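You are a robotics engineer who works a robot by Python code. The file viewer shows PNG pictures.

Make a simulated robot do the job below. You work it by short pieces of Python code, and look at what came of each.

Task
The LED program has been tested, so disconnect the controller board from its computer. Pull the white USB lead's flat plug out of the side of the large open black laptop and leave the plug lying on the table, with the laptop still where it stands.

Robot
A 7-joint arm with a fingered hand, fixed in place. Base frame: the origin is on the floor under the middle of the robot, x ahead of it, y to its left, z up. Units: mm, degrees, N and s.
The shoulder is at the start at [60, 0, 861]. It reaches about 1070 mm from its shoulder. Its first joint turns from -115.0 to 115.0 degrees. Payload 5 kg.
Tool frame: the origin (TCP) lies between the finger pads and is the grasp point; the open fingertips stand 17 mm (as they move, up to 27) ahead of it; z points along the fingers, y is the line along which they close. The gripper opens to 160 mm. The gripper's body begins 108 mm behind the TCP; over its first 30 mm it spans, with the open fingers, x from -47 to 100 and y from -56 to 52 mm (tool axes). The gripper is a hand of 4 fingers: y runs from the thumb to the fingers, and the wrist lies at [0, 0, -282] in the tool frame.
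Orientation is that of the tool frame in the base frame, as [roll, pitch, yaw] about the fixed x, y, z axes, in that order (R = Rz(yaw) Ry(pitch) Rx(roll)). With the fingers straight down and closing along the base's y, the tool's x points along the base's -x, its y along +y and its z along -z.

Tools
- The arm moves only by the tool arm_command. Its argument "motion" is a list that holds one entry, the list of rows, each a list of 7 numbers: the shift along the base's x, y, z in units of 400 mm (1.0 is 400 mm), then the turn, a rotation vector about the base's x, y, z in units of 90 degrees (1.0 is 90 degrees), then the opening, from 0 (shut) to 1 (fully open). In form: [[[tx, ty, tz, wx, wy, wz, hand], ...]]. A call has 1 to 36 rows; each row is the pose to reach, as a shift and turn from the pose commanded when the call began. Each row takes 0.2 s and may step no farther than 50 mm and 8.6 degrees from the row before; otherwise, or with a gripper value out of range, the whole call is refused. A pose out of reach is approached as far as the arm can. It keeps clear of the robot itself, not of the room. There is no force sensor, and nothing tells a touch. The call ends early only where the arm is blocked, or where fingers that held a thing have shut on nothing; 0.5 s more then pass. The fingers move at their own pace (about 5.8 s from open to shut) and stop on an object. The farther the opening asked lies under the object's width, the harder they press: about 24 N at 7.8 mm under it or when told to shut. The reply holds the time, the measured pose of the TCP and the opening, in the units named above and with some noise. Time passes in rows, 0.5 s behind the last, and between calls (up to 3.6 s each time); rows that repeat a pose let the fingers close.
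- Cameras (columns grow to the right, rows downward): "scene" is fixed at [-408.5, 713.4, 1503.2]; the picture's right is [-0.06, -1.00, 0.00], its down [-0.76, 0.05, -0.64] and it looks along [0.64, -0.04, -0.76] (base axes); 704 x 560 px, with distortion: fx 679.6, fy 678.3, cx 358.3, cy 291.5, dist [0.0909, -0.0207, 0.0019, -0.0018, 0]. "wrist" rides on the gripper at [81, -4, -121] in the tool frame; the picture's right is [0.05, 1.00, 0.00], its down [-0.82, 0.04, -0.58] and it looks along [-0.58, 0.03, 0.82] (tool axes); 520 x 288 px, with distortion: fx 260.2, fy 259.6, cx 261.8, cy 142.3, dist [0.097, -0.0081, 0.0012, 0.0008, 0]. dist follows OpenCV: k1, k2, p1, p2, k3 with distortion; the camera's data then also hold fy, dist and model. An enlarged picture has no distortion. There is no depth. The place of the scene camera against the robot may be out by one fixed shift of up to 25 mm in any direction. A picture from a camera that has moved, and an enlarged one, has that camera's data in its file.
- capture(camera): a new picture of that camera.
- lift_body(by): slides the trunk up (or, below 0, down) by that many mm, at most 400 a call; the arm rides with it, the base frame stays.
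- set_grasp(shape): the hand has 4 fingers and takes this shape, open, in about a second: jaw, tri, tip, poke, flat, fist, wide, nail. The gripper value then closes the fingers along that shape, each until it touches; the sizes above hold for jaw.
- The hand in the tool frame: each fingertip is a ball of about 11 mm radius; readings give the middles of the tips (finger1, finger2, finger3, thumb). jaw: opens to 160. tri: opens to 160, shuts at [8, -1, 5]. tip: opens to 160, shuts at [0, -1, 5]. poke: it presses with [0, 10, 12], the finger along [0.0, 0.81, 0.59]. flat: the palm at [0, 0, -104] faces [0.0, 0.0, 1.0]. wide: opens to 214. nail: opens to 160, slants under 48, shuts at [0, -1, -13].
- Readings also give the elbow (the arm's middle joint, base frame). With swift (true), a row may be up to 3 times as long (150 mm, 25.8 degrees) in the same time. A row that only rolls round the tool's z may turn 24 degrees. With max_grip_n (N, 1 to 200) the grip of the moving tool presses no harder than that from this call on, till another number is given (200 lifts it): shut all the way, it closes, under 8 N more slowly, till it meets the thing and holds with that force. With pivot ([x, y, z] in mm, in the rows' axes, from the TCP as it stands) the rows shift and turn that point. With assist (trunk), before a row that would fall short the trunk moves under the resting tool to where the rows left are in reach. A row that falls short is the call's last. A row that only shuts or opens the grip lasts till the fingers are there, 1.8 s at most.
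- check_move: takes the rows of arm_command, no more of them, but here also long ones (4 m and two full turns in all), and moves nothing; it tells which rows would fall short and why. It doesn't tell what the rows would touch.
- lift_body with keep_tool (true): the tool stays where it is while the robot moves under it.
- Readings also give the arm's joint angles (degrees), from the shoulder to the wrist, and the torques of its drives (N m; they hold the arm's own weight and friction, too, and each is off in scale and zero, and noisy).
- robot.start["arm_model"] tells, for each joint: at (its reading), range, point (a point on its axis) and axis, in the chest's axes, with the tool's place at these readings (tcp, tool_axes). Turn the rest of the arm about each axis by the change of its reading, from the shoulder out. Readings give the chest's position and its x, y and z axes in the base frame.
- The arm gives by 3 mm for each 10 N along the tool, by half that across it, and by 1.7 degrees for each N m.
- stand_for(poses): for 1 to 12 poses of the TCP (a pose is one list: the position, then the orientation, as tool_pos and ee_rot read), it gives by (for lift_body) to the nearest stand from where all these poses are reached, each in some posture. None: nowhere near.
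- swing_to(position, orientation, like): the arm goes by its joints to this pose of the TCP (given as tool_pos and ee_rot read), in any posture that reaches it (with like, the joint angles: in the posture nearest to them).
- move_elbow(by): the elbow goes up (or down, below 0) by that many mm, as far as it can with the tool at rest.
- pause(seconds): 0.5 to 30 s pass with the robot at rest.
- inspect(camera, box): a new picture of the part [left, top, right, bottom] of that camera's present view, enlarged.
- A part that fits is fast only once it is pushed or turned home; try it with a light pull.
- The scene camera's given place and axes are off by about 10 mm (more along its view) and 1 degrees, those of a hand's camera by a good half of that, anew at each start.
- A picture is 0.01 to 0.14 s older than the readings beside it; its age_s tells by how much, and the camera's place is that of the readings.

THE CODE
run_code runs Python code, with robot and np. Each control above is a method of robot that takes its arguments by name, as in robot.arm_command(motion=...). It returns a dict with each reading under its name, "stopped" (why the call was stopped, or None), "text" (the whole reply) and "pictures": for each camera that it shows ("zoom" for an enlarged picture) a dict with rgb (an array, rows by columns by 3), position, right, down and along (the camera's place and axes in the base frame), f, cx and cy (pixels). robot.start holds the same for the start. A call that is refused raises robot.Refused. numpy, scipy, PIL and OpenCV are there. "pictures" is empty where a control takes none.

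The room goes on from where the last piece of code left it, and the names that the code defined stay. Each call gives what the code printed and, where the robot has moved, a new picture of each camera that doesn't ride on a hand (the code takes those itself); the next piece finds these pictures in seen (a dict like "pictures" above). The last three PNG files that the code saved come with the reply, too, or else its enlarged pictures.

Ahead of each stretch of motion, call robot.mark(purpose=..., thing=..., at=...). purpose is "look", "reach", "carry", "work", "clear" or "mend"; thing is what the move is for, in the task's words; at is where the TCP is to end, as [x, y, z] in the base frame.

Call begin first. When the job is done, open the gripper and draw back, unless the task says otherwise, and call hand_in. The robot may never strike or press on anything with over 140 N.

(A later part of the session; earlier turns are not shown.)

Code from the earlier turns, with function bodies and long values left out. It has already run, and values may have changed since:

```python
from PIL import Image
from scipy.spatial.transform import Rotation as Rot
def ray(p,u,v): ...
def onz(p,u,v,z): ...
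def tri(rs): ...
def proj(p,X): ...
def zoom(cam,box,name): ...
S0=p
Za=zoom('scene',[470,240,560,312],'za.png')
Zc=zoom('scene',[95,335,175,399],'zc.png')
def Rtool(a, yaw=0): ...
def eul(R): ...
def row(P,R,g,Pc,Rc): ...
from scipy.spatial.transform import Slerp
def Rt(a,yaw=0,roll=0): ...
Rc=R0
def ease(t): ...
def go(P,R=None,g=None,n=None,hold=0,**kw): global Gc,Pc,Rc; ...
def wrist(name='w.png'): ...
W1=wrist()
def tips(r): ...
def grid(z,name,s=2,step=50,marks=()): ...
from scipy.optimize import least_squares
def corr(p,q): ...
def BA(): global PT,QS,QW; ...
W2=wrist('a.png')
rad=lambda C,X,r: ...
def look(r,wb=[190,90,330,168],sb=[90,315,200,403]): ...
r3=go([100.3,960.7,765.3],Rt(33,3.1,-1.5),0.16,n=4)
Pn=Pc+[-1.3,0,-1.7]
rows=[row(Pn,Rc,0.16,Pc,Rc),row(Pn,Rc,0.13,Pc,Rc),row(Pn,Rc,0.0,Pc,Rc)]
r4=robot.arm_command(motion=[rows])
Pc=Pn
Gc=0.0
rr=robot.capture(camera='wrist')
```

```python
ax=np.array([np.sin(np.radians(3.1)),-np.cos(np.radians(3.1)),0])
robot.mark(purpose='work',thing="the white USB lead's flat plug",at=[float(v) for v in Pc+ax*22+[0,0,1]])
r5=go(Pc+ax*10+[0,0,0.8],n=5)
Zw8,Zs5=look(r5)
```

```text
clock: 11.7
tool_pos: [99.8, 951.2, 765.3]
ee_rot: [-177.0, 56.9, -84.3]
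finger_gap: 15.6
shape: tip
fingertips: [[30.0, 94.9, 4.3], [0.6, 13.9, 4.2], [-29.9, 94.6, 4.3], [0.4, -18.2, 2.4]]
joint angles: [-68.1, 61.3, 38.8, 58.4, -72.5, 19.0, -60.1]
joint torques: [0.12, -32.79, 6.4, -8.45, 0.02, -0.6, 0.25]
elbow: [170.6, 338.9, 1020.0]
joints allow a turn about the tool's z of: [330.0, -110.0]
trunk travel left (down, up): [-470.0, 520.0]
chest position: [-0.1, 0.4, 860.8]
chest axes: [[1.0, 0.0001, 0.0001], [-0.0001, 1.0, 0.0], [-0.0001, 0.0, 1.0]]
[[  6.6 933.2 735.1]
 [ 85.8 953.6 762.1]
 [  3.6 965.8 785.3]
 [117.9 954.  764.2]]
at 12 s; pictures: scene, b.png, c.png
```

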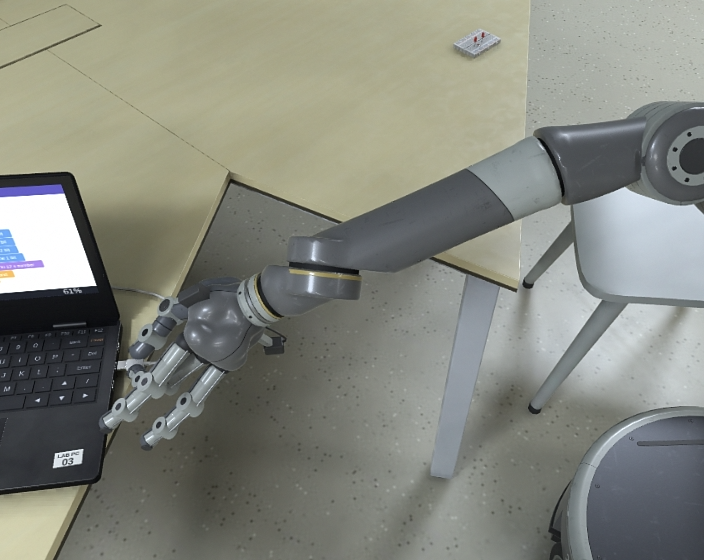

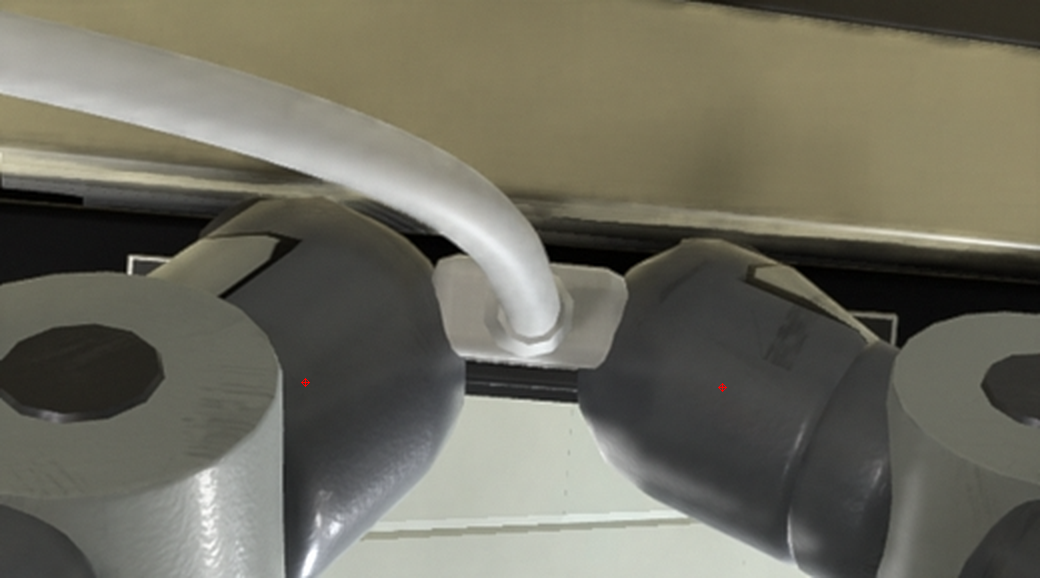

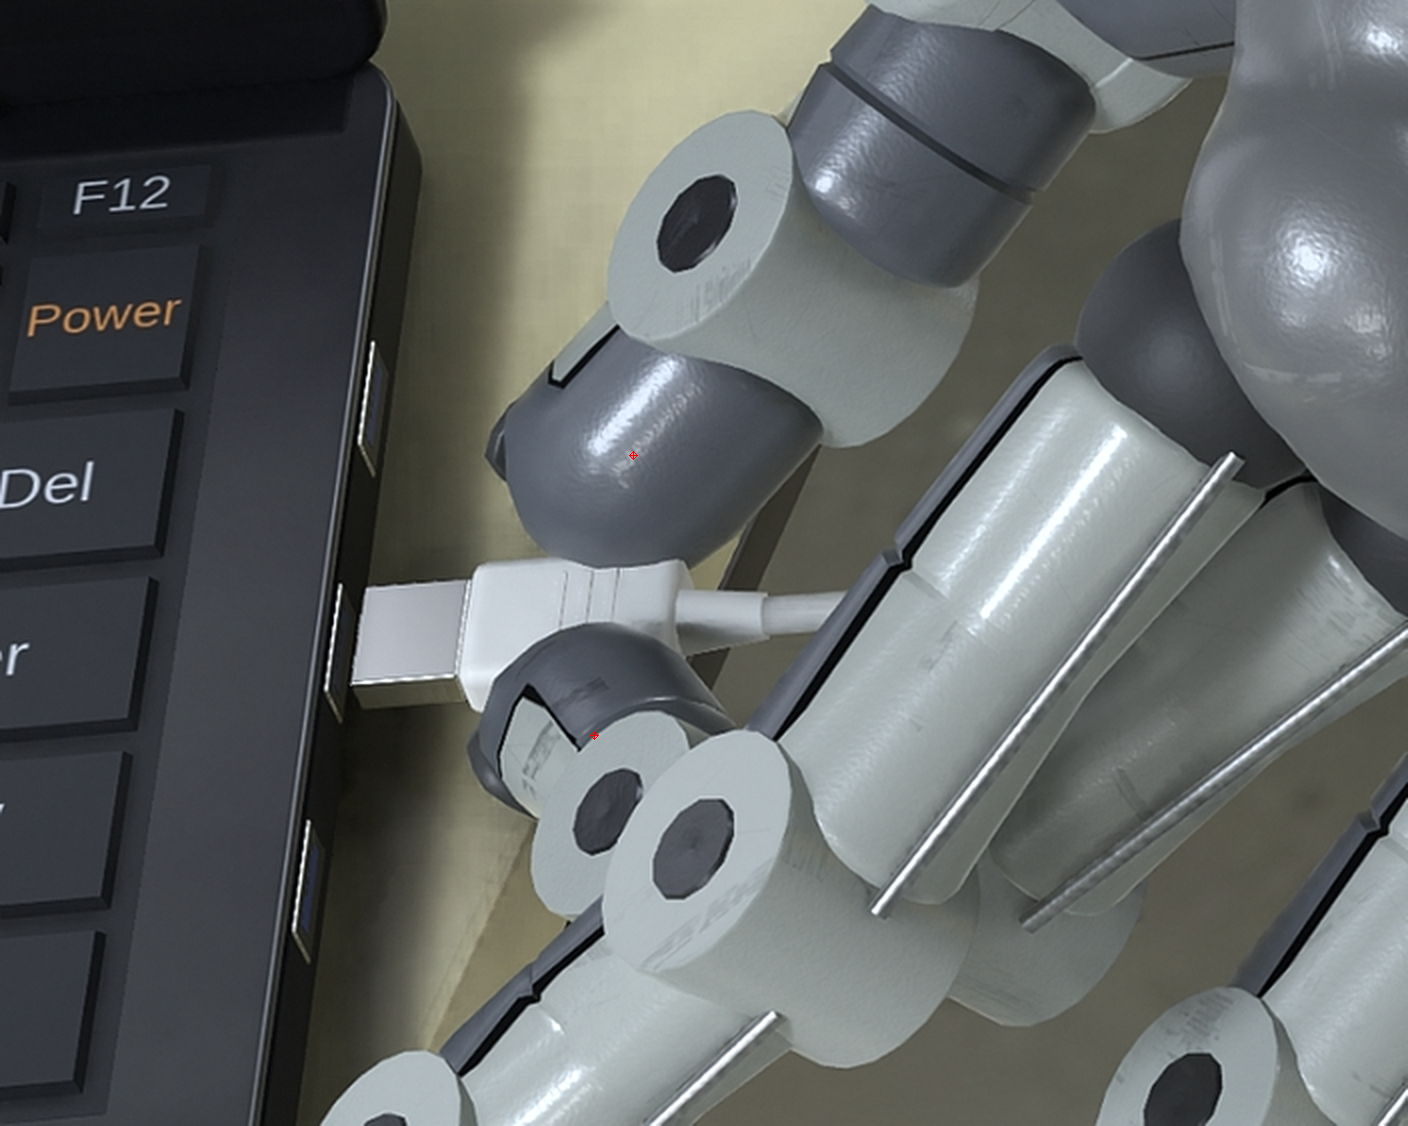

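```python
from scipy.interpolate import PchipInterpolator
def path(ts,Ps,R=None,gs=None,**kw):
    global Pc,Rc,Gc
    R=Rc if R is None else R
    f=PchipInterpolator([0]+ts,np.array([Pc]+[np.array(q,float) for q in Ps]))
    gs=[Gc]*len(ts) if gs is None else gs
    sl=Slerp([0,1],Rot.concatenate([Rc,R]))
    rows=[row(f(t),sl(ease(t/ts[-1])),np.interp(t,[0]+ts,[Gc]+gs),Pc,Rc) for t in range(1,ts[-1]+1)]
    r=robot.arm_command(motion=[rows],**kw);Pc,Rc,Gc=np.array(Ps[-1],float),R,gs[-1]
    print(r['text']);return r
robot.mark(purpose='carry',thing="the white USB lead's flat plug",at=[215,958,765])
r6=path([2,4,7,10,12],[Pc+ax*6+[0,0,1],[110,941,771],[155,941,775],[197,946,775],[205,948,775]])
Zw9,Zs6=look(r6,wb=[60,30,480,262],sb=[70,220,260,372])
```

```text
clock: 13.4
tool_pos: [148.9, 942.4, 775.3]
ee_rot: [-177.5, 56.7, -84.5]
finger_gap: 0.2
shape: tip
fingertips: [[30.5, 124.0, -14.0], [-0.1, 9.3, 6.2], [-30.4, 124.7, -13.3], [-0.3, -12.5, 3.6]]
joint angles: [-61.5, 61.6, 44.2, 59.6, -69.2, 20.0, -69.0]
joint torques: [-0.43, -35.28, 8.27, -10.13, -0.15, -1.4, 0.21]
elbow: [201.6, 323.8, 1023.1]
joints allow a turn about the tool's z of: [330.0, -100.0]
trunk travel left (down, up): [-470.0, 520.0]
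chest position: [-0.0, 0.7, 860.8]
chest axes: [[1.0, 0.0, 0.0], [0.0, 1.0, -0.0004], [0.0, 0.0004, 1.0]]
stopped in row 7: the held thing left the tool; the commanded pose is now the measured one
[[ 27.3 906.7 754.5]
 [139.4 947.1 771.8]
 [ 23.3 940.5 805. ]
 [161.2 946.3 773.9]]
at 14 s; pictures: scene, b.png, c.png
```

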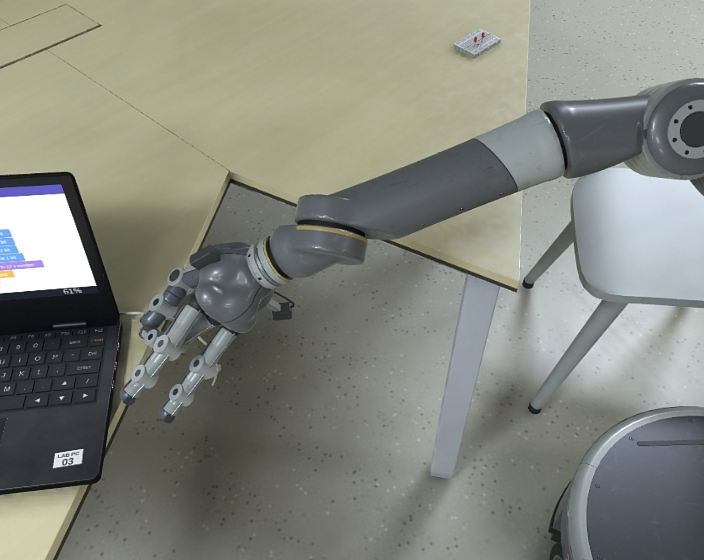

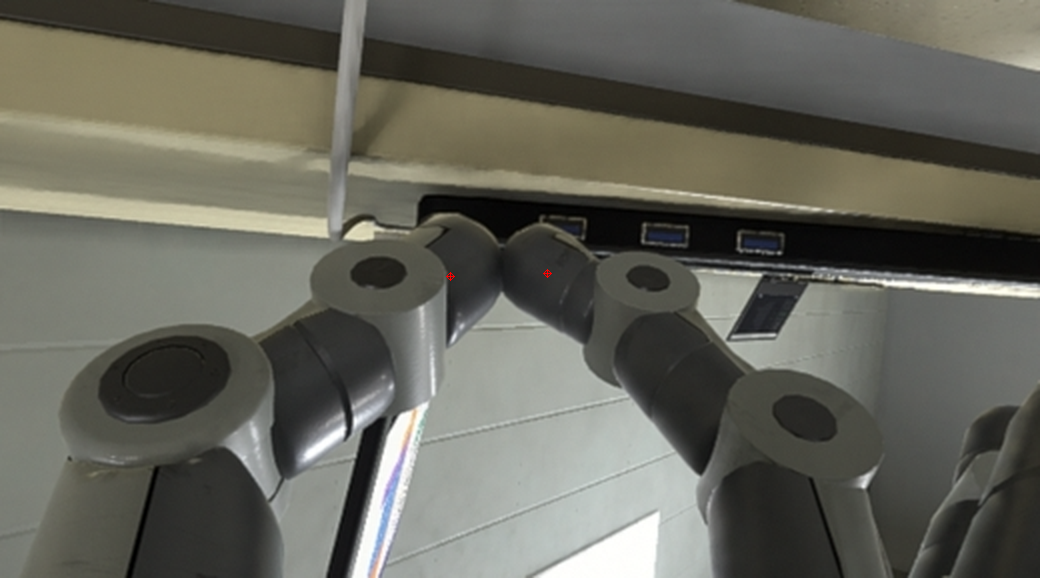

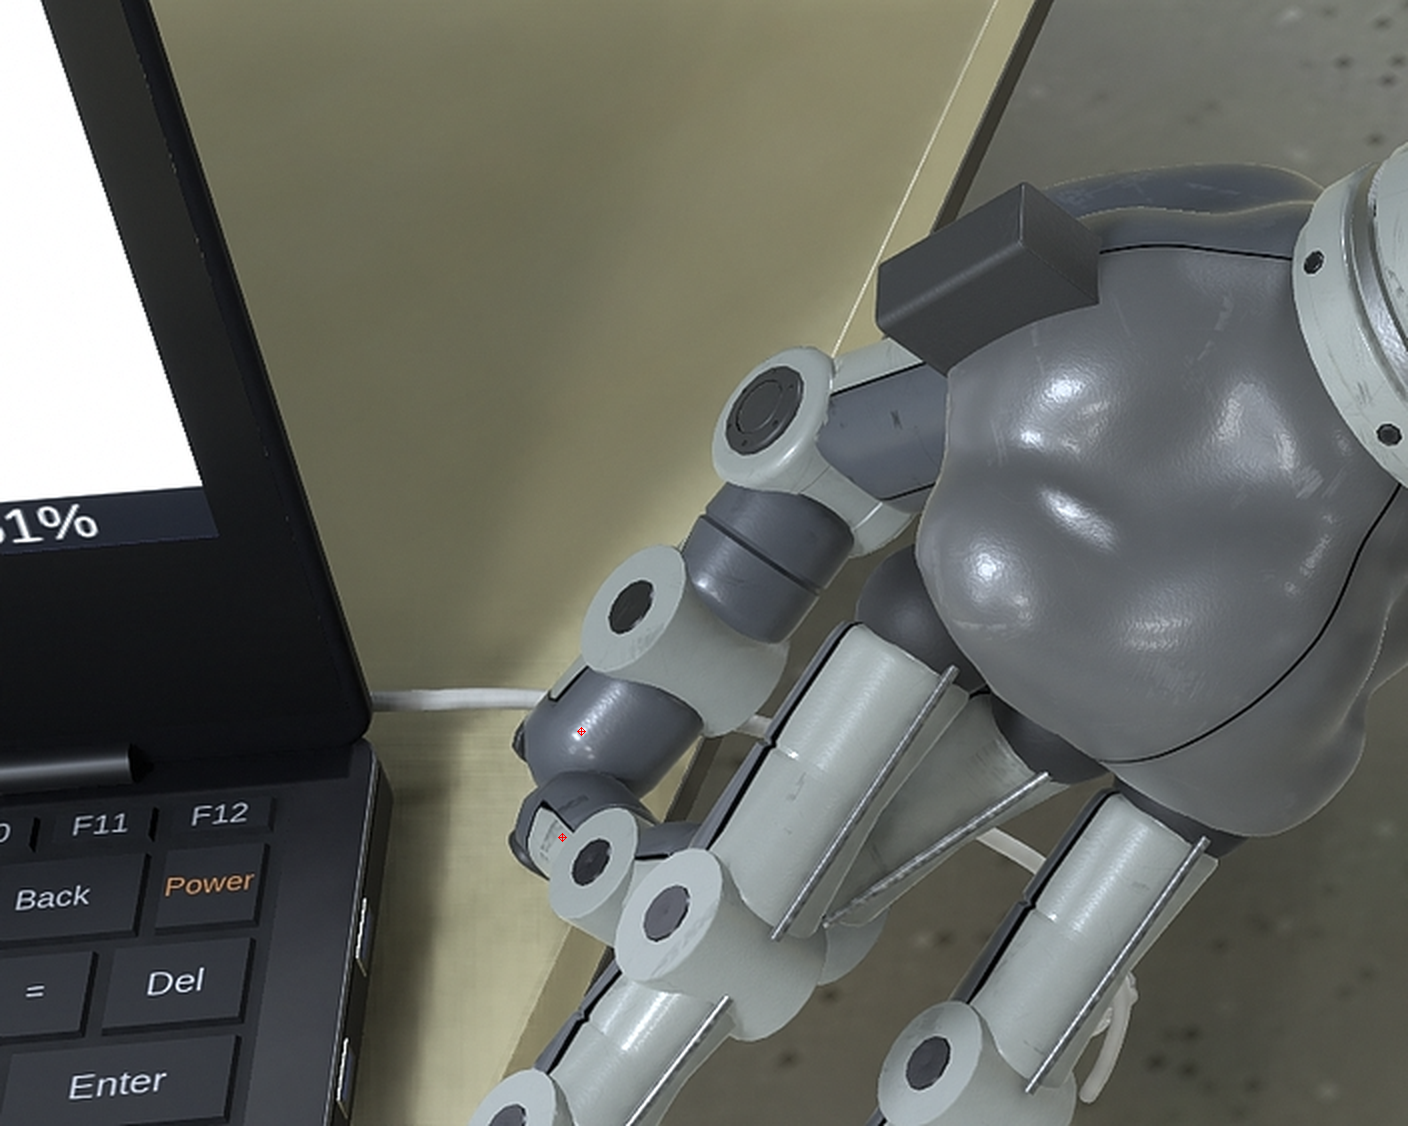

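```python
Pc=np.array(r6['tool_pos']);Rc=Rot.from_euler('xyz',r6['ee_rot'],degrees=True)
S=robot.capture(camera='scene')['pictures']['scene'];grid(S,'a.png')
Zs7=zoom('scene',[150,300,290,412],'b.png');grid(Zs7,'b.png')
W3=wrist('c.png')
```

```text
at 17 s; pictures: a.png, b.png, c.png
```

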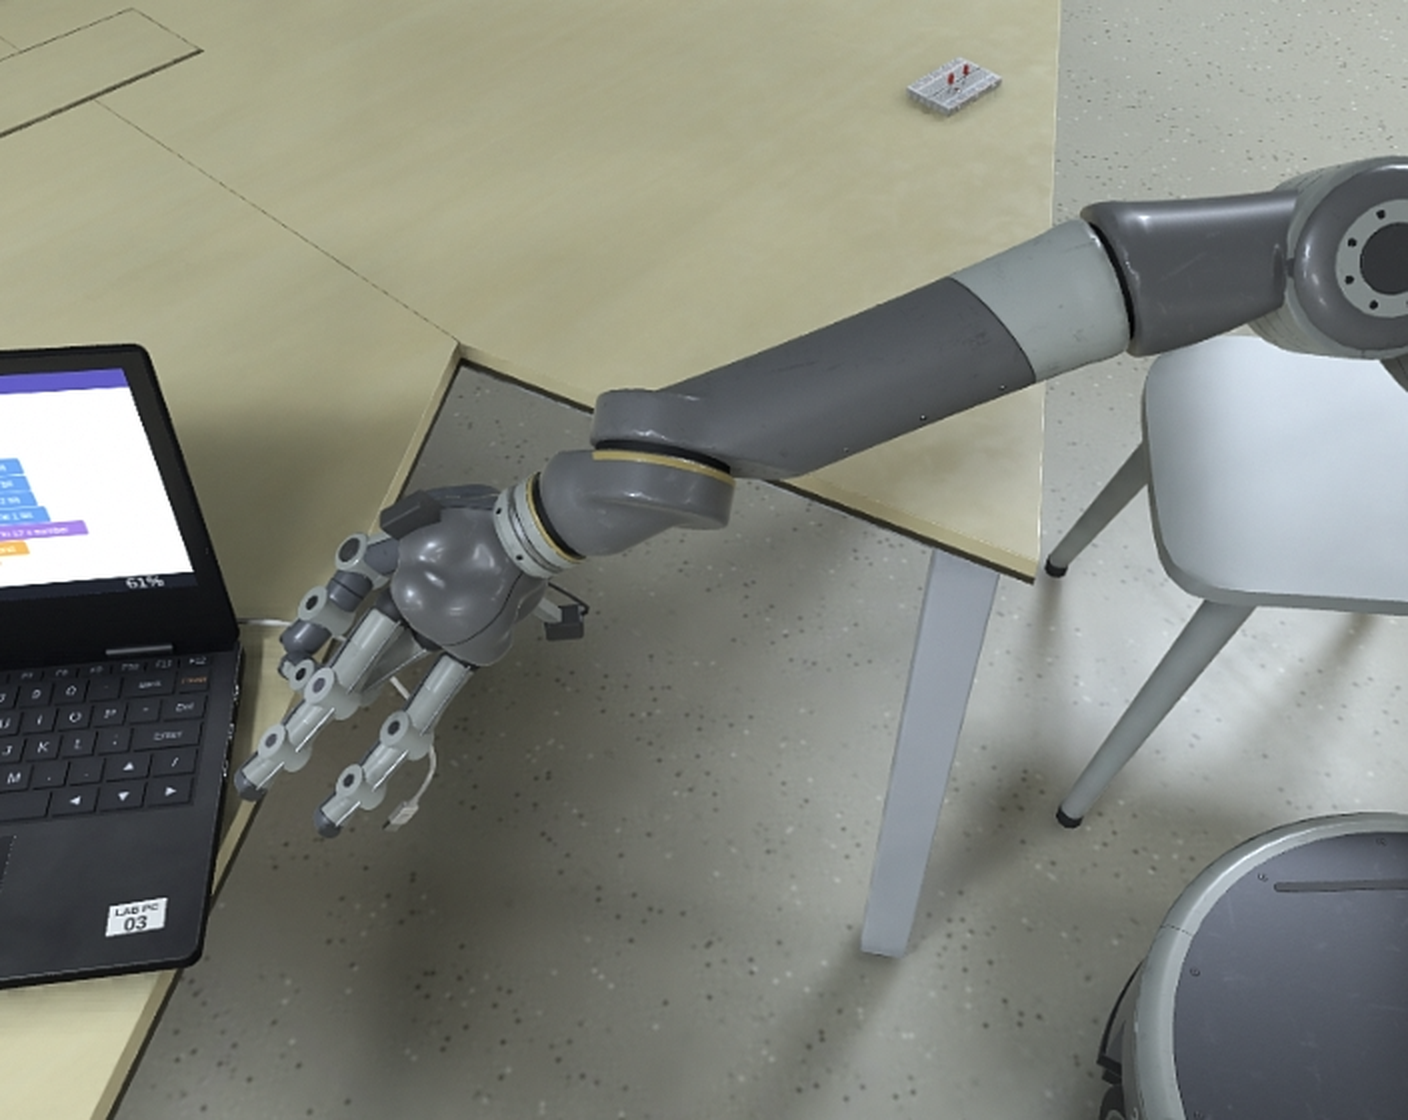

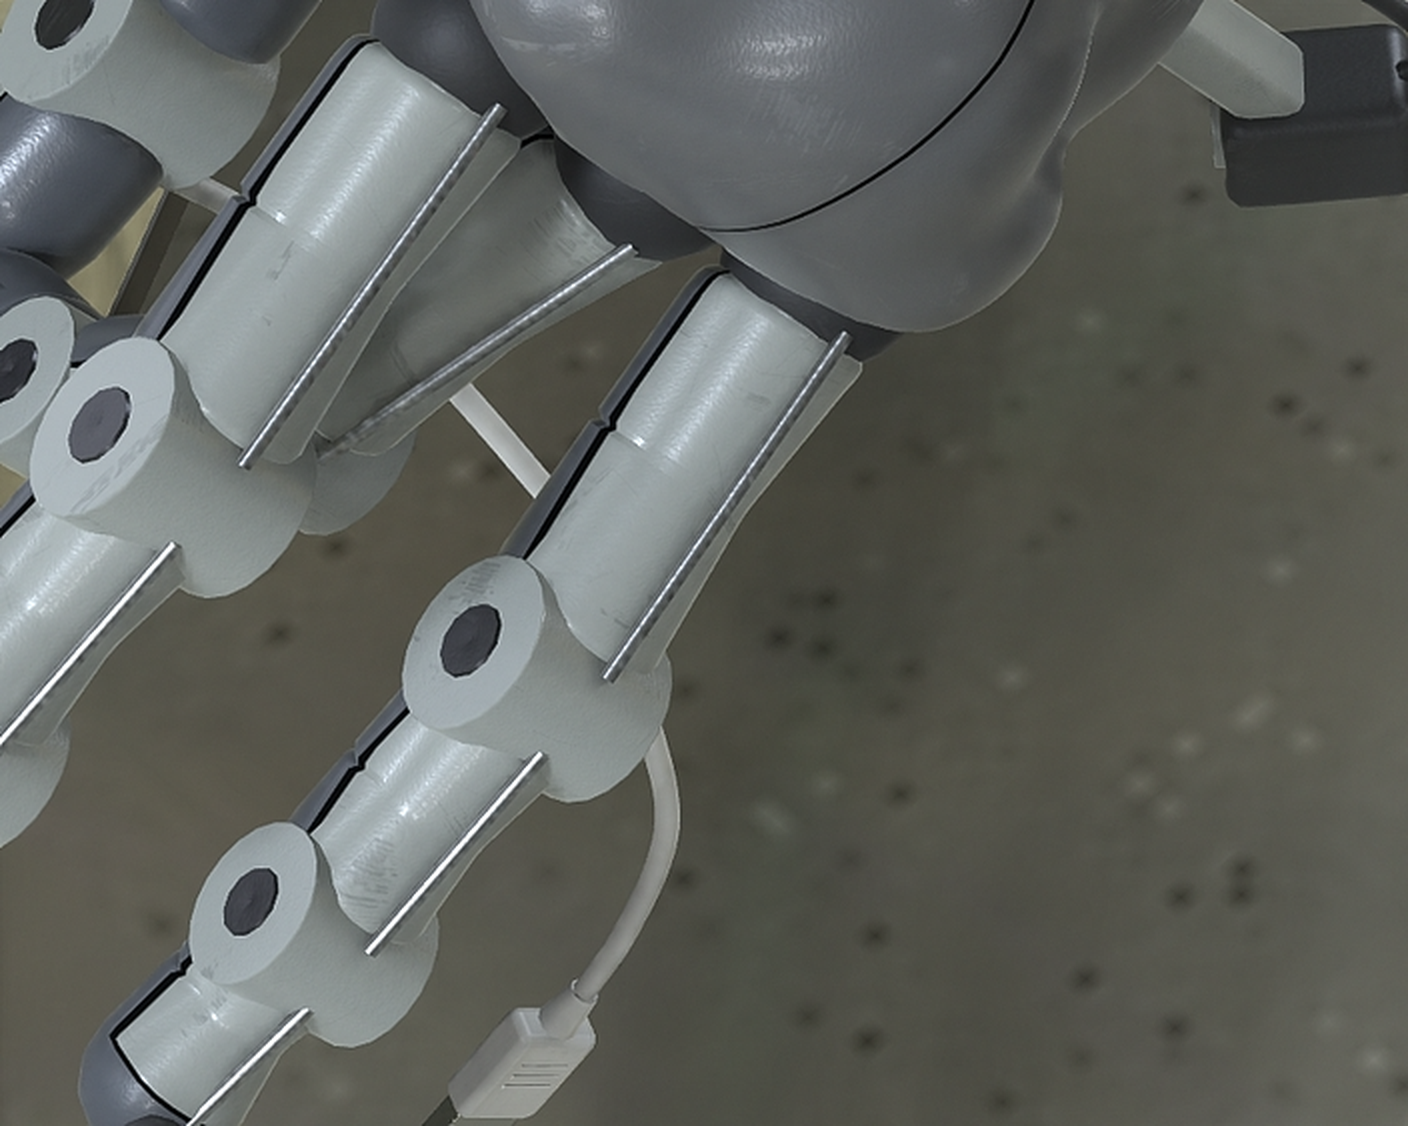

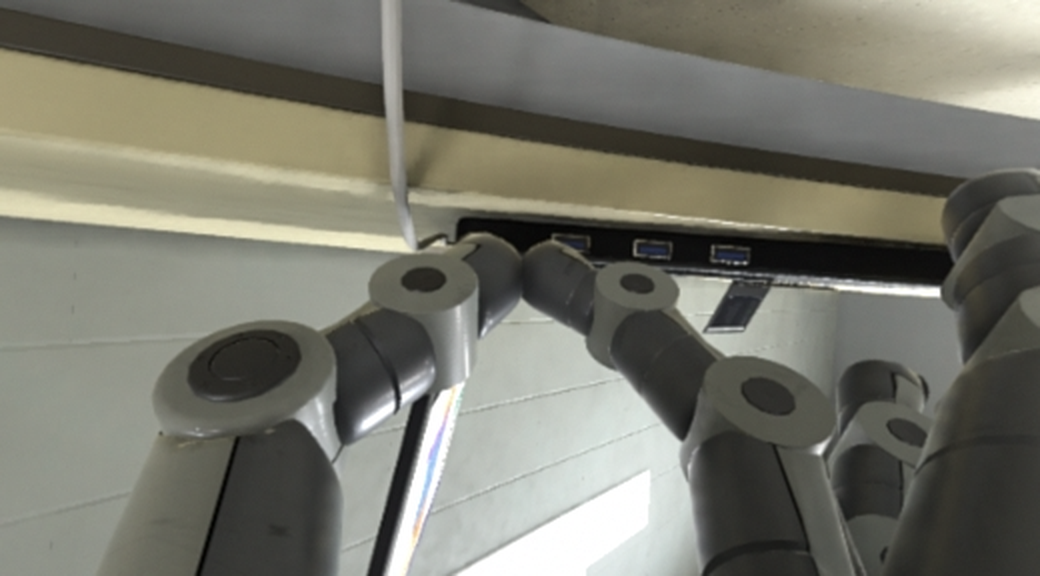

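```python
Zs8=zoom('scene',[165,360,245,424],'a.png');grid(Zs8,'a.png')
Zs9=zoom('scene',[100,290,280,434],'b.png');grid(Zs9,'b.png')
Zw10=zoom('wrist',[100,0,350,139],'c.png');grid(Zw10,'c.png')
```

```text
at 17 s; pictures: a.png, b.png, c.png
```

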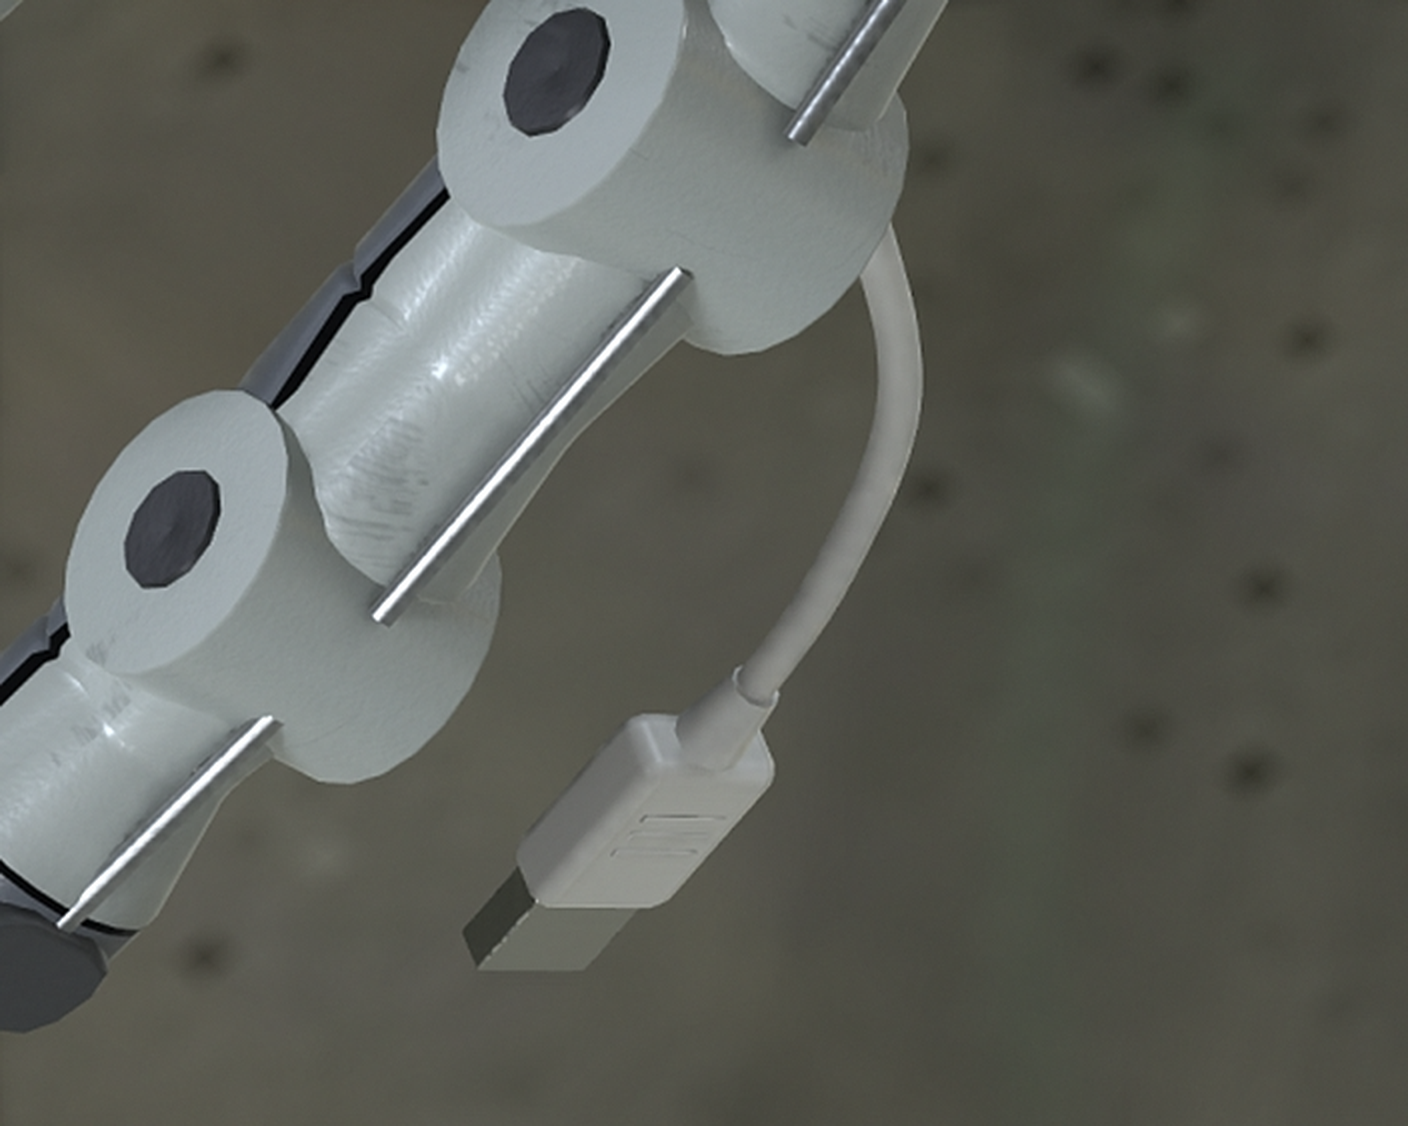

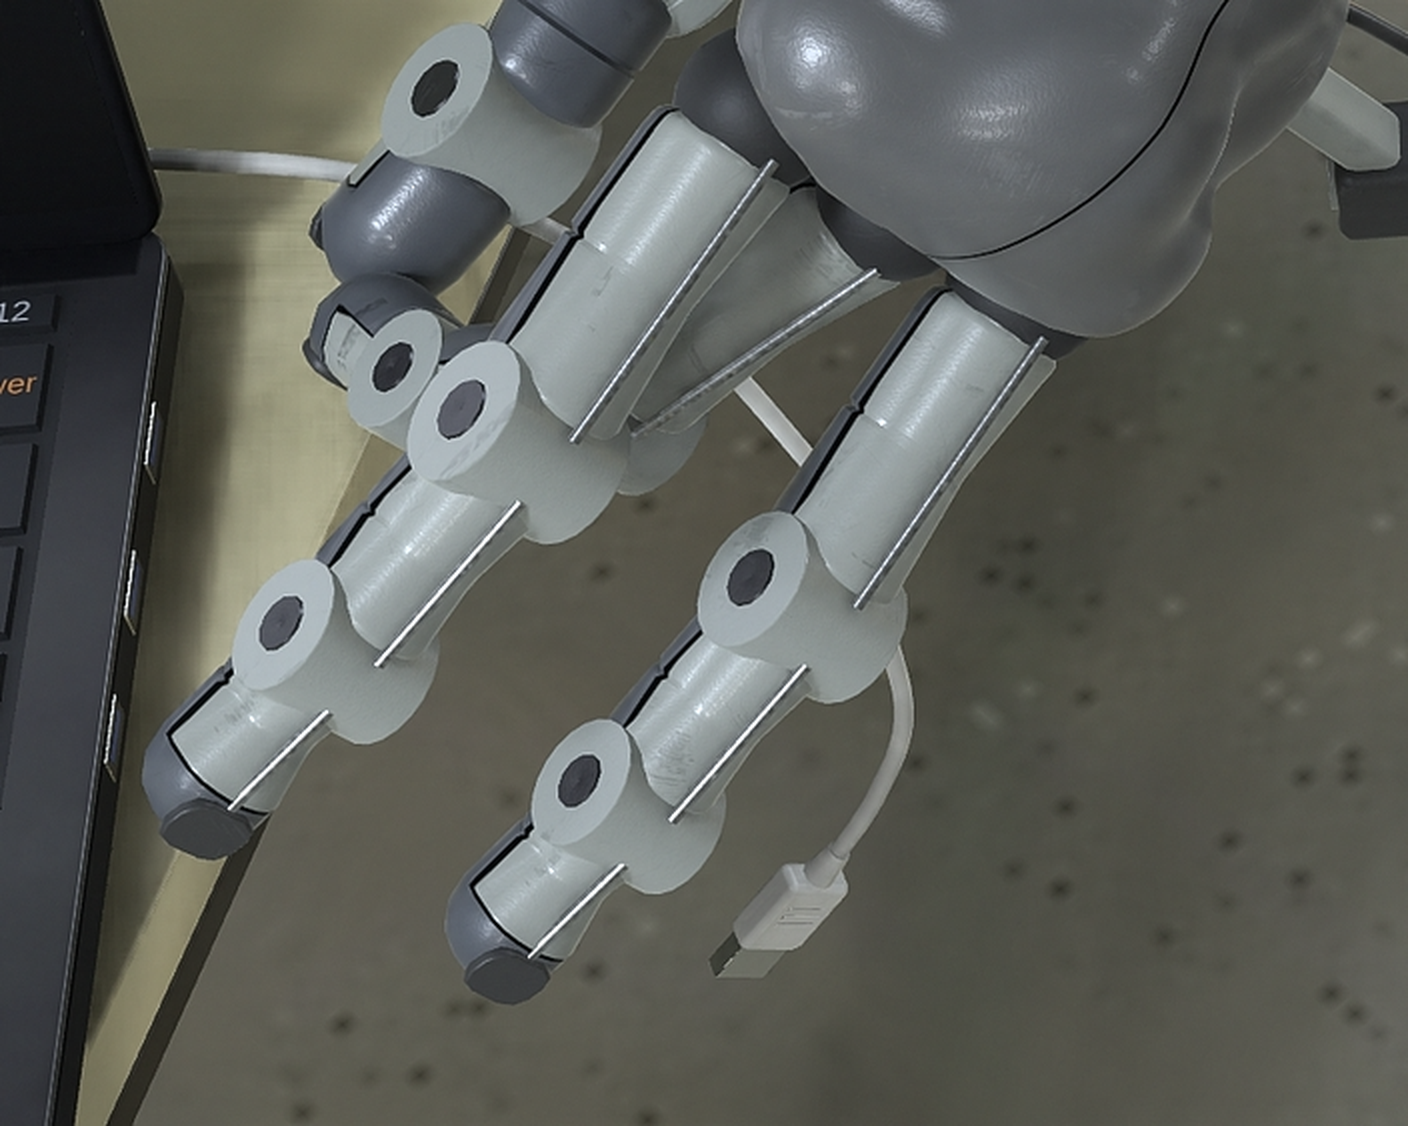

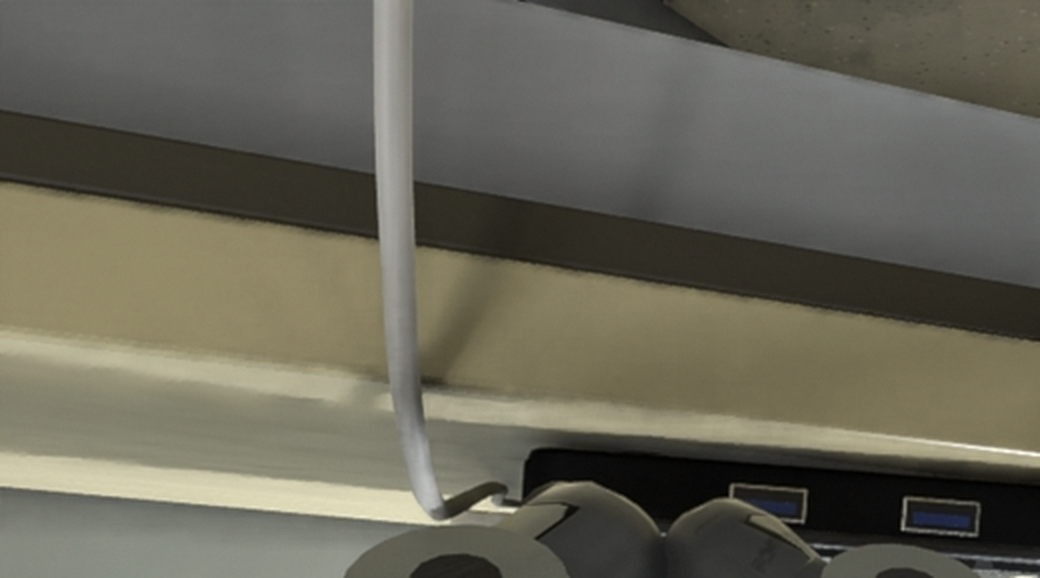

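```python
C=corr(Zs8,QS)
# calibrate model from picture after the pull
C5=corr(Zs5,QS)
m=[onz(C5,u/2,v/2,761) for u,v in [(365,588),(352,684),(470,579),(456,674)]];print(m,np.linalg.norm(m[0]-m[1]),np.linalg.norm(m[0]-m[2]))
print(onz(C5,765/2,613/2,758.7),onz(C5,589/2,597/2,762.6))
C0=corr(Zc,QS)
print([onz(C0,u,v,762.8) for u,v in [(280,225),(273,277),(314,222),(308,274)]])
def fitplug(obs,x0):
    def res(x):
        R=Rot.from_rotvec(x[3:]);return np.concatenate([proj(c,x[:3]+R.apply(M))-np.array(uv)/2 for c,M,uv in obs])
    so=least_squares(res,x0);return so
best=None
for sg in (1,-1):
  obs=[(C,(22.3,6*sg,2.25),(478,969)),(C,(22.3,-6*sg,2.25),(583,970)),(C,(22.3,6*sg,-2.25),(463,934)),(C,(10.3,6*sg,2.25),(537,900)),(C,(10.3,6*sg,-2.25),(521,868)),(C,(-18.3,0,0),(757,685)),(C,(-1.5,0,3.9),(669,836))]
  for k in range(10):
    so=fitplug(obs,np.r_[150,920,620,Rot.random(random_state=k).as_rotvec()])
    if best is None or so.cost<best.cost+2: 
        print(sg,round(so.cost,1),so.x[:3],np.round(Rot.from_rotvec(so.x[3:]).as_matrix().T,2).tolist())
        if best is None or so.cost<best.cost: best=so
# cable: match scene points with wrist curve
Cw=corr(Zw10,QW);Cs=corr(Zs9,QS)
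wc=np.array([(393,0),(393,120),(397,240),(402,350),(408,410),(418,465),(430,505),(440,513)],float)
wf=PchipInterpolator(wc[:,1],wc[:,0])
for uv in [(160,159),(250,162),(350,171),(555,231),(745,388),(802,458),(897,670),(903,720)]:
    o,d=ray(Cs,uv[0]/2,uv[1]/2);ts=np.arange(900,1150,.5)
    pp=np.array([proj(Cw,o+d*t)*2 for t in ts]);e=np.abs(pp[:,0]-wf(np.clip(pp[:,1],0,513)));i=e.argmin();print(uv,o+d*ts[i],pp[i])
```

```text
[array([105.3, 979.3, 761. ]), array([ 93.9, 978.7, 761. ]), array([105.9, 969.1, 761. ]), array([ 94.6, 968.7, 761. ])] 11.453833692630614 10.259977782872456
[101.9 940.  758.7] [102.  956.4 762.6]
[array([104.4, 968.1, 762.8]), array([ 95.4, 967.7, 762.8]), array([104.7, 963.3, 762.8]), array([ 95.6, 962.8, 762.8])]
1 56.0 [168.6 918.4 535.5] [[-0.86, 0.38, 0.35], [0.22, 0.89, -0.4], [-0.46, -0.26, -0.85]]
1 56.0 [168.6 918.4 535.5] [[-0.86, 0.38, 0.35], [0.22, 0.89, -0.4], [-0.46, -0.26, -0.85]]
1 56.0 [168.6 918.4 535.5] [[-0.86, 0.38, 0.35], [0.22, 0.89, -0.4], [-0.46, -0.26, -0.85]]
1 56.0 [168.6 918.4 535.5] [[-0.86, 0.38, 0.35], [0.22, 0.89, -0.4], [-0.46, -0.26, -0.85]]
-1 36.9 [166.  917.6 539.5] [[-0.19, 0.62, -0.76], [0.38, -0.67, -0.64], [-0.9, -0.41, -0.11]]
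-1 36.9 [166.  917.6 539.5] [[-0.19, 0.62, -0.76], [0.38, -0.67, -0.64], [-0.9, -0.41, -0.11]]
-1 36.9 [166.  917.6 539.5] [[-0.19, 0.62, -0.76], [0.38, -0.67, -0.64], [-0.9, -0.41, -0.11]]
-1 36.9 [166.  917.6 539.5] [[-0.19, 0.62, -0.76], [0.38, -0.67, -0.64], [-0.9, -0.41, -0.11]]
-1 36.9 [166.  917.6 539.5] [[-0.19, 0.62, -0.76], [0.38, -0.67, -0.64], [-0.9, -0.41, -0.11]]
-1 36.9 [166.  917.6 539.5] [[-0.19, 0.62, -0.76], [0.38, -0.67, -0.64], [-0.9, -0.41, -0.11]]
(160, 159) [189.5 991.8 759. ] [420.9 480. ]
(250, 162) [187.  975.7 760.3] [422.3 482.8]
(350, 171) [185.2 958.6 758.9] [418.9 466.3]
(555, 231) [184.3 926.9 740.9] [398.5 286.5]
(745, 388) [184.1 902.1 692.4] [ 393.5 -323.4]
(802, 458) [184.8 895.7 668.8] [ 391.7 -675.5]
(897, 670) [189.  890.4 589.4] [  393.  -1838.7]
(903, 720) [190.6 892.5 568.5] [  393.5 -2073.4]
at 17 s; pictures: none, as the robot has not moved
```

```python
CS=corr(S0,QS)
print('wing corner',onz(corr(Za,QS),387,319,750),'inner',onz(CS,230,172,750))
# beam under the table: lower edge seen from two heights
for W,pts in ((W1,[(750,5),(1035,65)]),(W2,[(560,35),(1035,108)]),(W3,[(560,24),(1035,122)])):
    c=corr(W,QW)
    for sb in (20,40,60,80):
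        out=[]
        for u,v in pts:
            o,d=ray(c,u/2,v/2);n=np.array([0.233,1,0]);t=(982+sb-o@n)/(d@n);out.append(o+d*t)
        print(sb,out)
def Rz_(a,yaw,spin):  # spin about the tool's own z; 0 = camera under, 180 = camera on top
    return Rt(a,yaw)*Rot.from_euler('z',spin,degrees=True)
print((Rt(33,3.1).inv()*Rc).as_rotvec(degrees=True))
def keyrows(ts,K):
    # K rows: x,y,z,tilt,yaw,spin,grip ; first is the present
    f=PchipInterpolator(ts,np.array(K,float));V=[f(t) for t in range(1,ts[-1]+1)]
    rows=[row(v[:3],Rz_(*v[3:6]),float(np.clip(v[6],0,1)),Pc,Rc) for v in V]
    Rs=[Rc]+[Rz_(*v[3:6]) for v in V];Ps=[Pc]+[v[:3] for v in V]
    print('max step',max(np.linalg.norm(b-a) for a,b in zip(Ps,Ps[1:])),max(np.degrees((b*a.inv()).magnitude()) for a,b in zip(Rs,Rs[1:])))
    return rows,V
K=[[*Pc,33,3.1,-1.3,0],[149,905,783,33,3,8,.05],[148,850,775,33,3,37,.12],[148,825,715,32,5,100,.25],[148,830,655,31,7,162,.25],[148,835,640,30,8,178,.25]]
rows,V=keyrows([0,3,7,15,23,26],K)
print(robot.check_move(motion=[rows])['text'])
for v in V[::3]:
    R=Rz_(*v[3:6]);print(v[:3],'wrist',v[:3]+R.apply([0,0,-282]),'f1',v[:3]+R.apply([30,124,-14]),'f3',v[:3]+R.apply([-30,124,-14]),'cam',v[:3]+R.apply([100,0,-108]))
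```

```text
wing corner [222.7 437.5 750. ] inner [480.7 865.3 750. ]
20 [array([  -6.4, 1003.5,  687.2]), array([-199.5, 1048.5,  689.7])]
40 [array([ -17.6, 1026.1,  675.4]), array([-227.2, 1074.9,  678.1])]
60 [array([ -28.8, 1048.7,  663.6]), array([-255. , 1101.4,  666.6])]
80 [array([ -40. , 1071.3,  651.9]), array([-282.8, 1127.9,  655. ])]
20 [array([ 88.9, 981.3, 690.9]), array([-127.3, 1031.7,  689. ])]
40 [array([  86.3, 1001.9,  681.9]), array([-154.9, 1058.1,  679.8])]
60 [array([  83.6, 1022.5,  672.9]), array([-182.4, 1084.5,  670.7])]
80 [array([  80.9, 1043.1,  664. ]), array([-210. , 1110.9,  661.5])]
20 [array([142.2, 968.9, 690.6]), array([ -65.4, 1017.2,  692.4])]
40 [array([139.8, 989.4, 681.1]), array([ -92.9, 1043.6,  683.1])]
60 [array([ 137.4, 1010. ,  671.6]), array([-120.4, 1070. ,  673.9])]
80 [array([ 134.9, 1030.6,  662.1]), array([-147.8, 1096.4,  664.6])]
[ 0.5  0.3 -1.3]
max step 16.484395110131416 8.167299457640887
every row is in reach
fingertips at the last pose, as now bent (base frame): [[254.0, 863.0, 672.0], [155.0, 841.0, 638.0], [259.0, 834.0, 619.0], [136.0, 836.0, 638.0]]
[149.  930.3 779.3] wrist [161.6 694.1 932.9] f1 [ 26.2 896.5 763.1] f3 [ 25.3 929.2 813.5] cam [155.4 785.4 754.3]
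[148.8 890.1 782.3] wrist [161.2 653.9 935.9] f1 [ 22.1 871.6 789.8] f3 [ 34.4 904.1 838.7] cam [133.  745.5 759.6]
[148. 850. 775.] wrist [160.4 613.8 928.6] f1 [ 30.2 859.7 825.1] f3 [ 64.9 887.7 865.3] cam [ 94.9 713.  766.8]
[148.  835.7 757.8] wrist [162.3 599.  910.5] f1 [ 58.3 868.8 843.4] f3 [109.3 888.  868.4] cam [ 68.4 713.  774.5]
[148.  826.9 731.7] wrist [166.3 589.2 882.4] f1 [101.7 875.9 840.9] f3 [161.  883.7 846. ] cam [ 56.2 722.8 780.8]
[148.  825.1 707.3] wrist [169.9 586.7 856.3] f1 [152.6 881.1 822.7] f3 [210.4 876.5 807. ] cam [ 60.2 741.3 790.6]
[148.  826.5 683.3] wrist [172.9 587.6 831. ] f1 [204.8 879.2 785.7] f3 [250.9 862.6 751. ] cam [ 80.7 762.7 797.6]
[148.  829.  661.2] wrist [176.2 589.4 807.2] f1 [244.3 869.4 735.8] f3 [272.3 844.2 689.1] cam [112.1 779.2 795. ]
[148.  833.1 644.5] wrist [180.4 592.  787.2] f1 [265.1 859.4 690.1] f3 [276.2 830.4 638.7] cam [141.9 788.9 784.8]
at 17 s; pictures: scene
```

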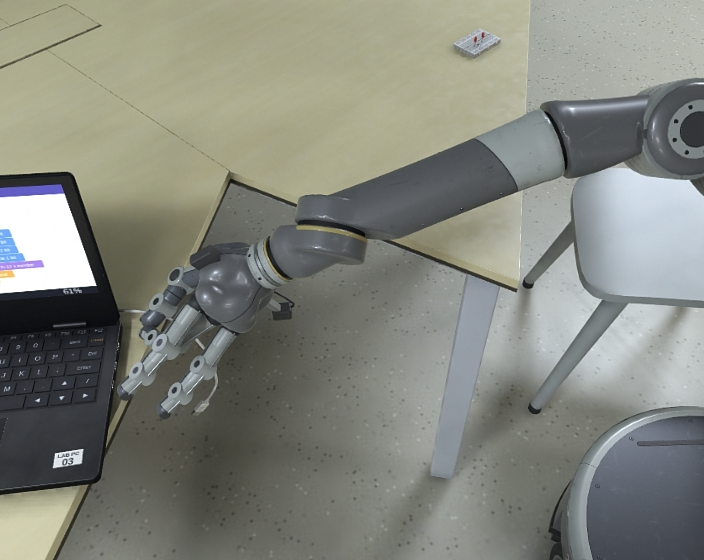

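```python
def run(rows,V,**kw):
    global Pc,Rc,Gc,Vc
    r=robot.arm_command(motion=[rows],**kw);Vc=V[-1];Pc,Rc,Gc=Vc[:3].copy(),Rz_(*Vc[3:6]),float(Vc[6])
    if r['stopped']:
        Pc=np.array(r['tool_pos']);Rc=Rot.from_euler('xyz',r['ee_rot'],degrees=True)
    print(r['text']);return r
robot.mark(purpose='mend',thing="the white USB lead's flat plug",at=[140,905,590])
r7=run(rows,V)
W4=wrist('a.png')
Zs10=zoom('scene',[140,320,290,440],'b.png');grid(Zs10,'b.png')
```

```text
clock: 22.5
tool_pos: [148.0, 834.5, 639.7]
ee_rot: [176.9, -59.9, 101.5]
finger_gap: 38.2
shape: tip
fingertips: [[29.6, 124.7, -15.1], [0.1, 30.1, 6.8], [-30.4, 125.0, -14.8], [0.1, -32.0, 4.4]]
joint angles: [-48.5, 63.0, 44.3, 89.2, 8.4, -17.5, 43.7]
joint torques: [0.52, -30.91, 10.57, -7.08, -0.52, -1.34, -0.11]
elbow: [275.9, 286.0, 1012.9]
joints allow a turn about the tool's z of: [210.0, -260.0]
trunk travel left (down, up): [-470.0, 520.0]
chest position: [-0.0, 0.6, 860.8]
chest axes: [[1.0, 0.0, 0.0], [0.0, 1.0, -0.0002], [0.0, 0.0002, 1.0]]
at 22 s; pictures: scene, a.png, b.png
```

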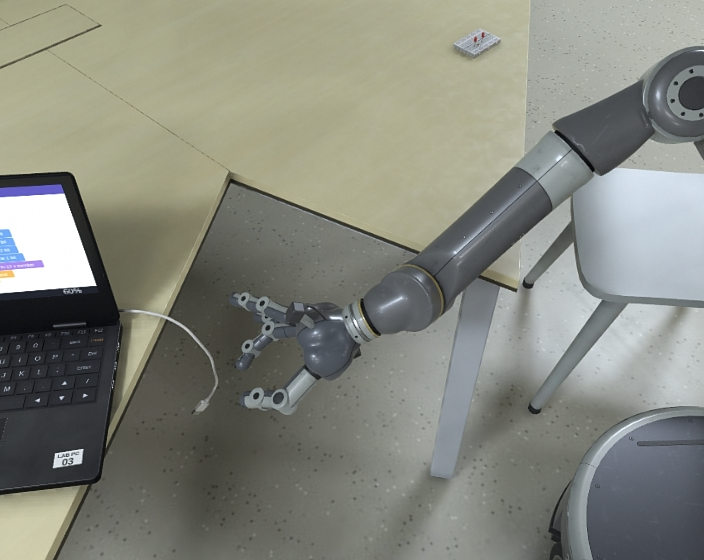

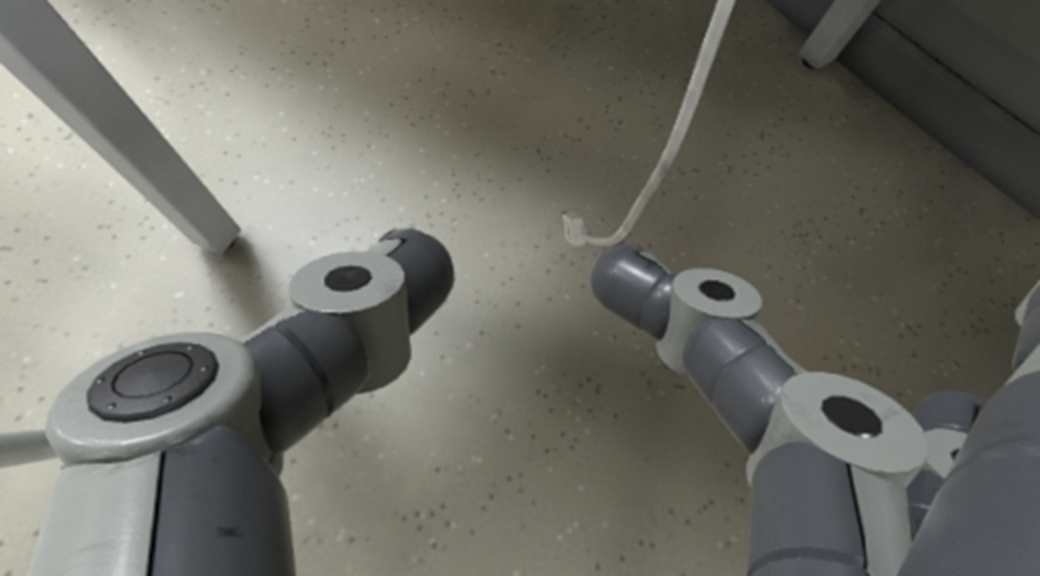

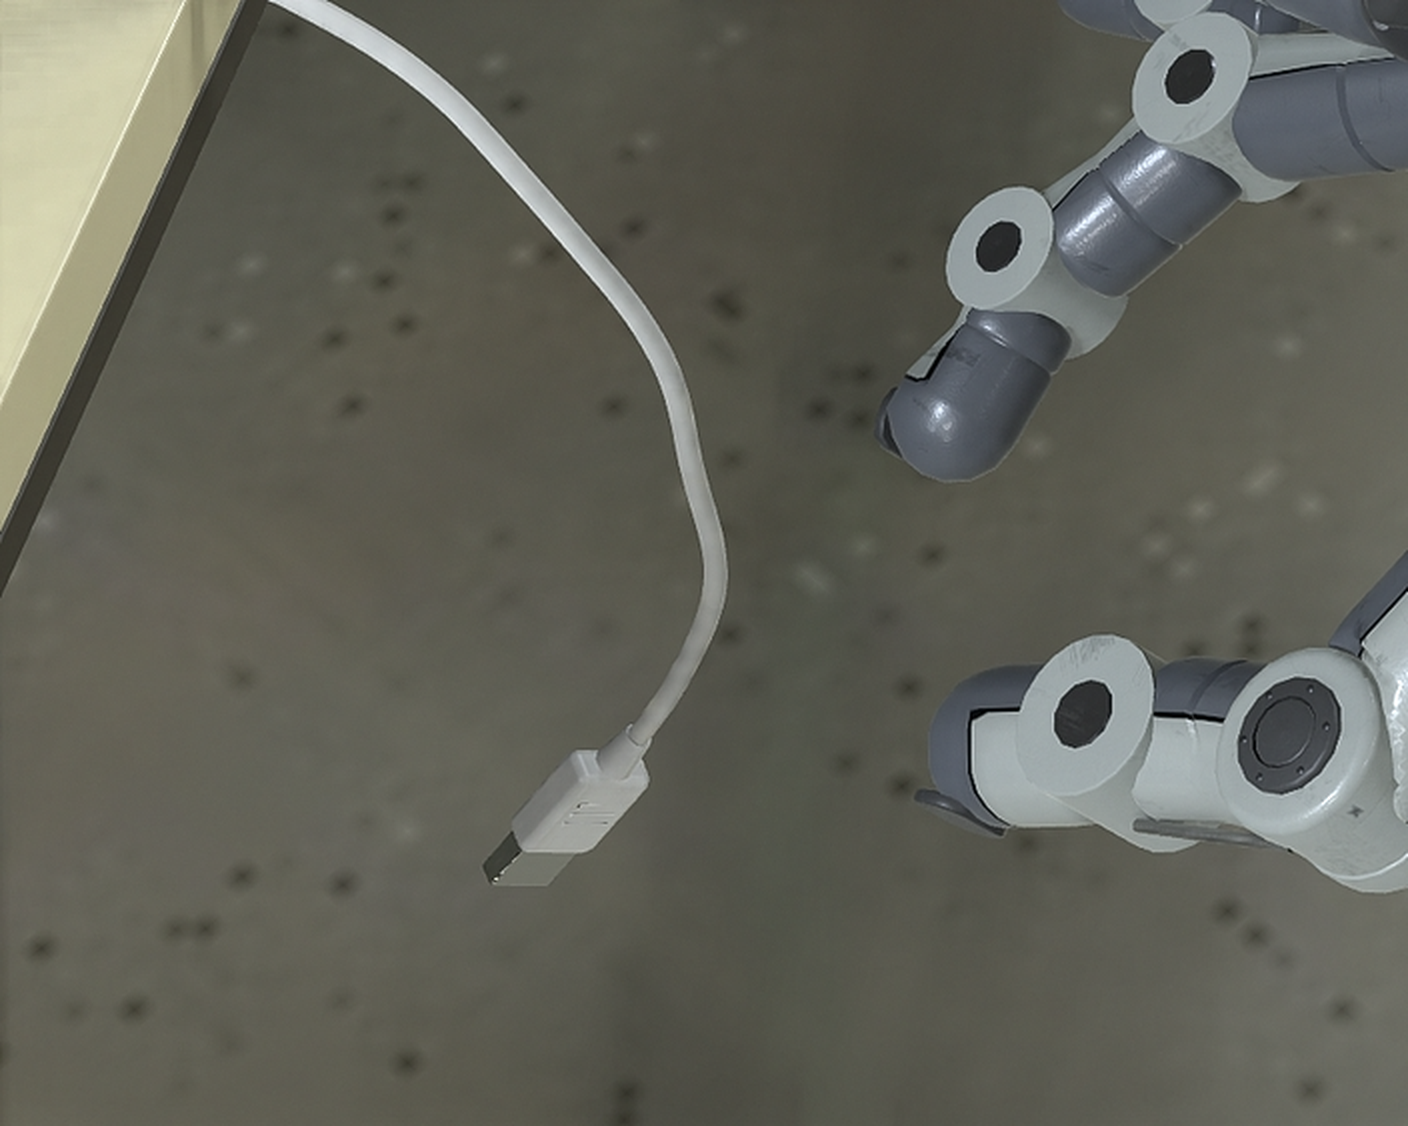

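```python
Zw11=zoom('wrist',[255,90,335,134],'a.png');grid(Zw11,'a.png')
Zs11=zoom('scene',[165,360,245,424],'b.png');grid(Zs11,'b.png')
T7=tips(r7);print(T7)
Cs=corr(Zs10,QS);print([proj(Cs,X)*2 for X in T7[[1,3]]])
print(tri([ray(corr(W4,QW),574/2,230/2),ray(Cs,580/2,802/2)]))
```

```text
[[270.  855.2 676.3]
 [176.9 845.  637.2]
 [276.3 826.  624.2]
 [115.9 833.4 636.7]]
[array([942.5, 410.6]), array([997.7, 742.1])]
(array([167.1, 919. , 542.8]), [2.9, 2.9])
at 22 s; pictures: a.png, b.png
```

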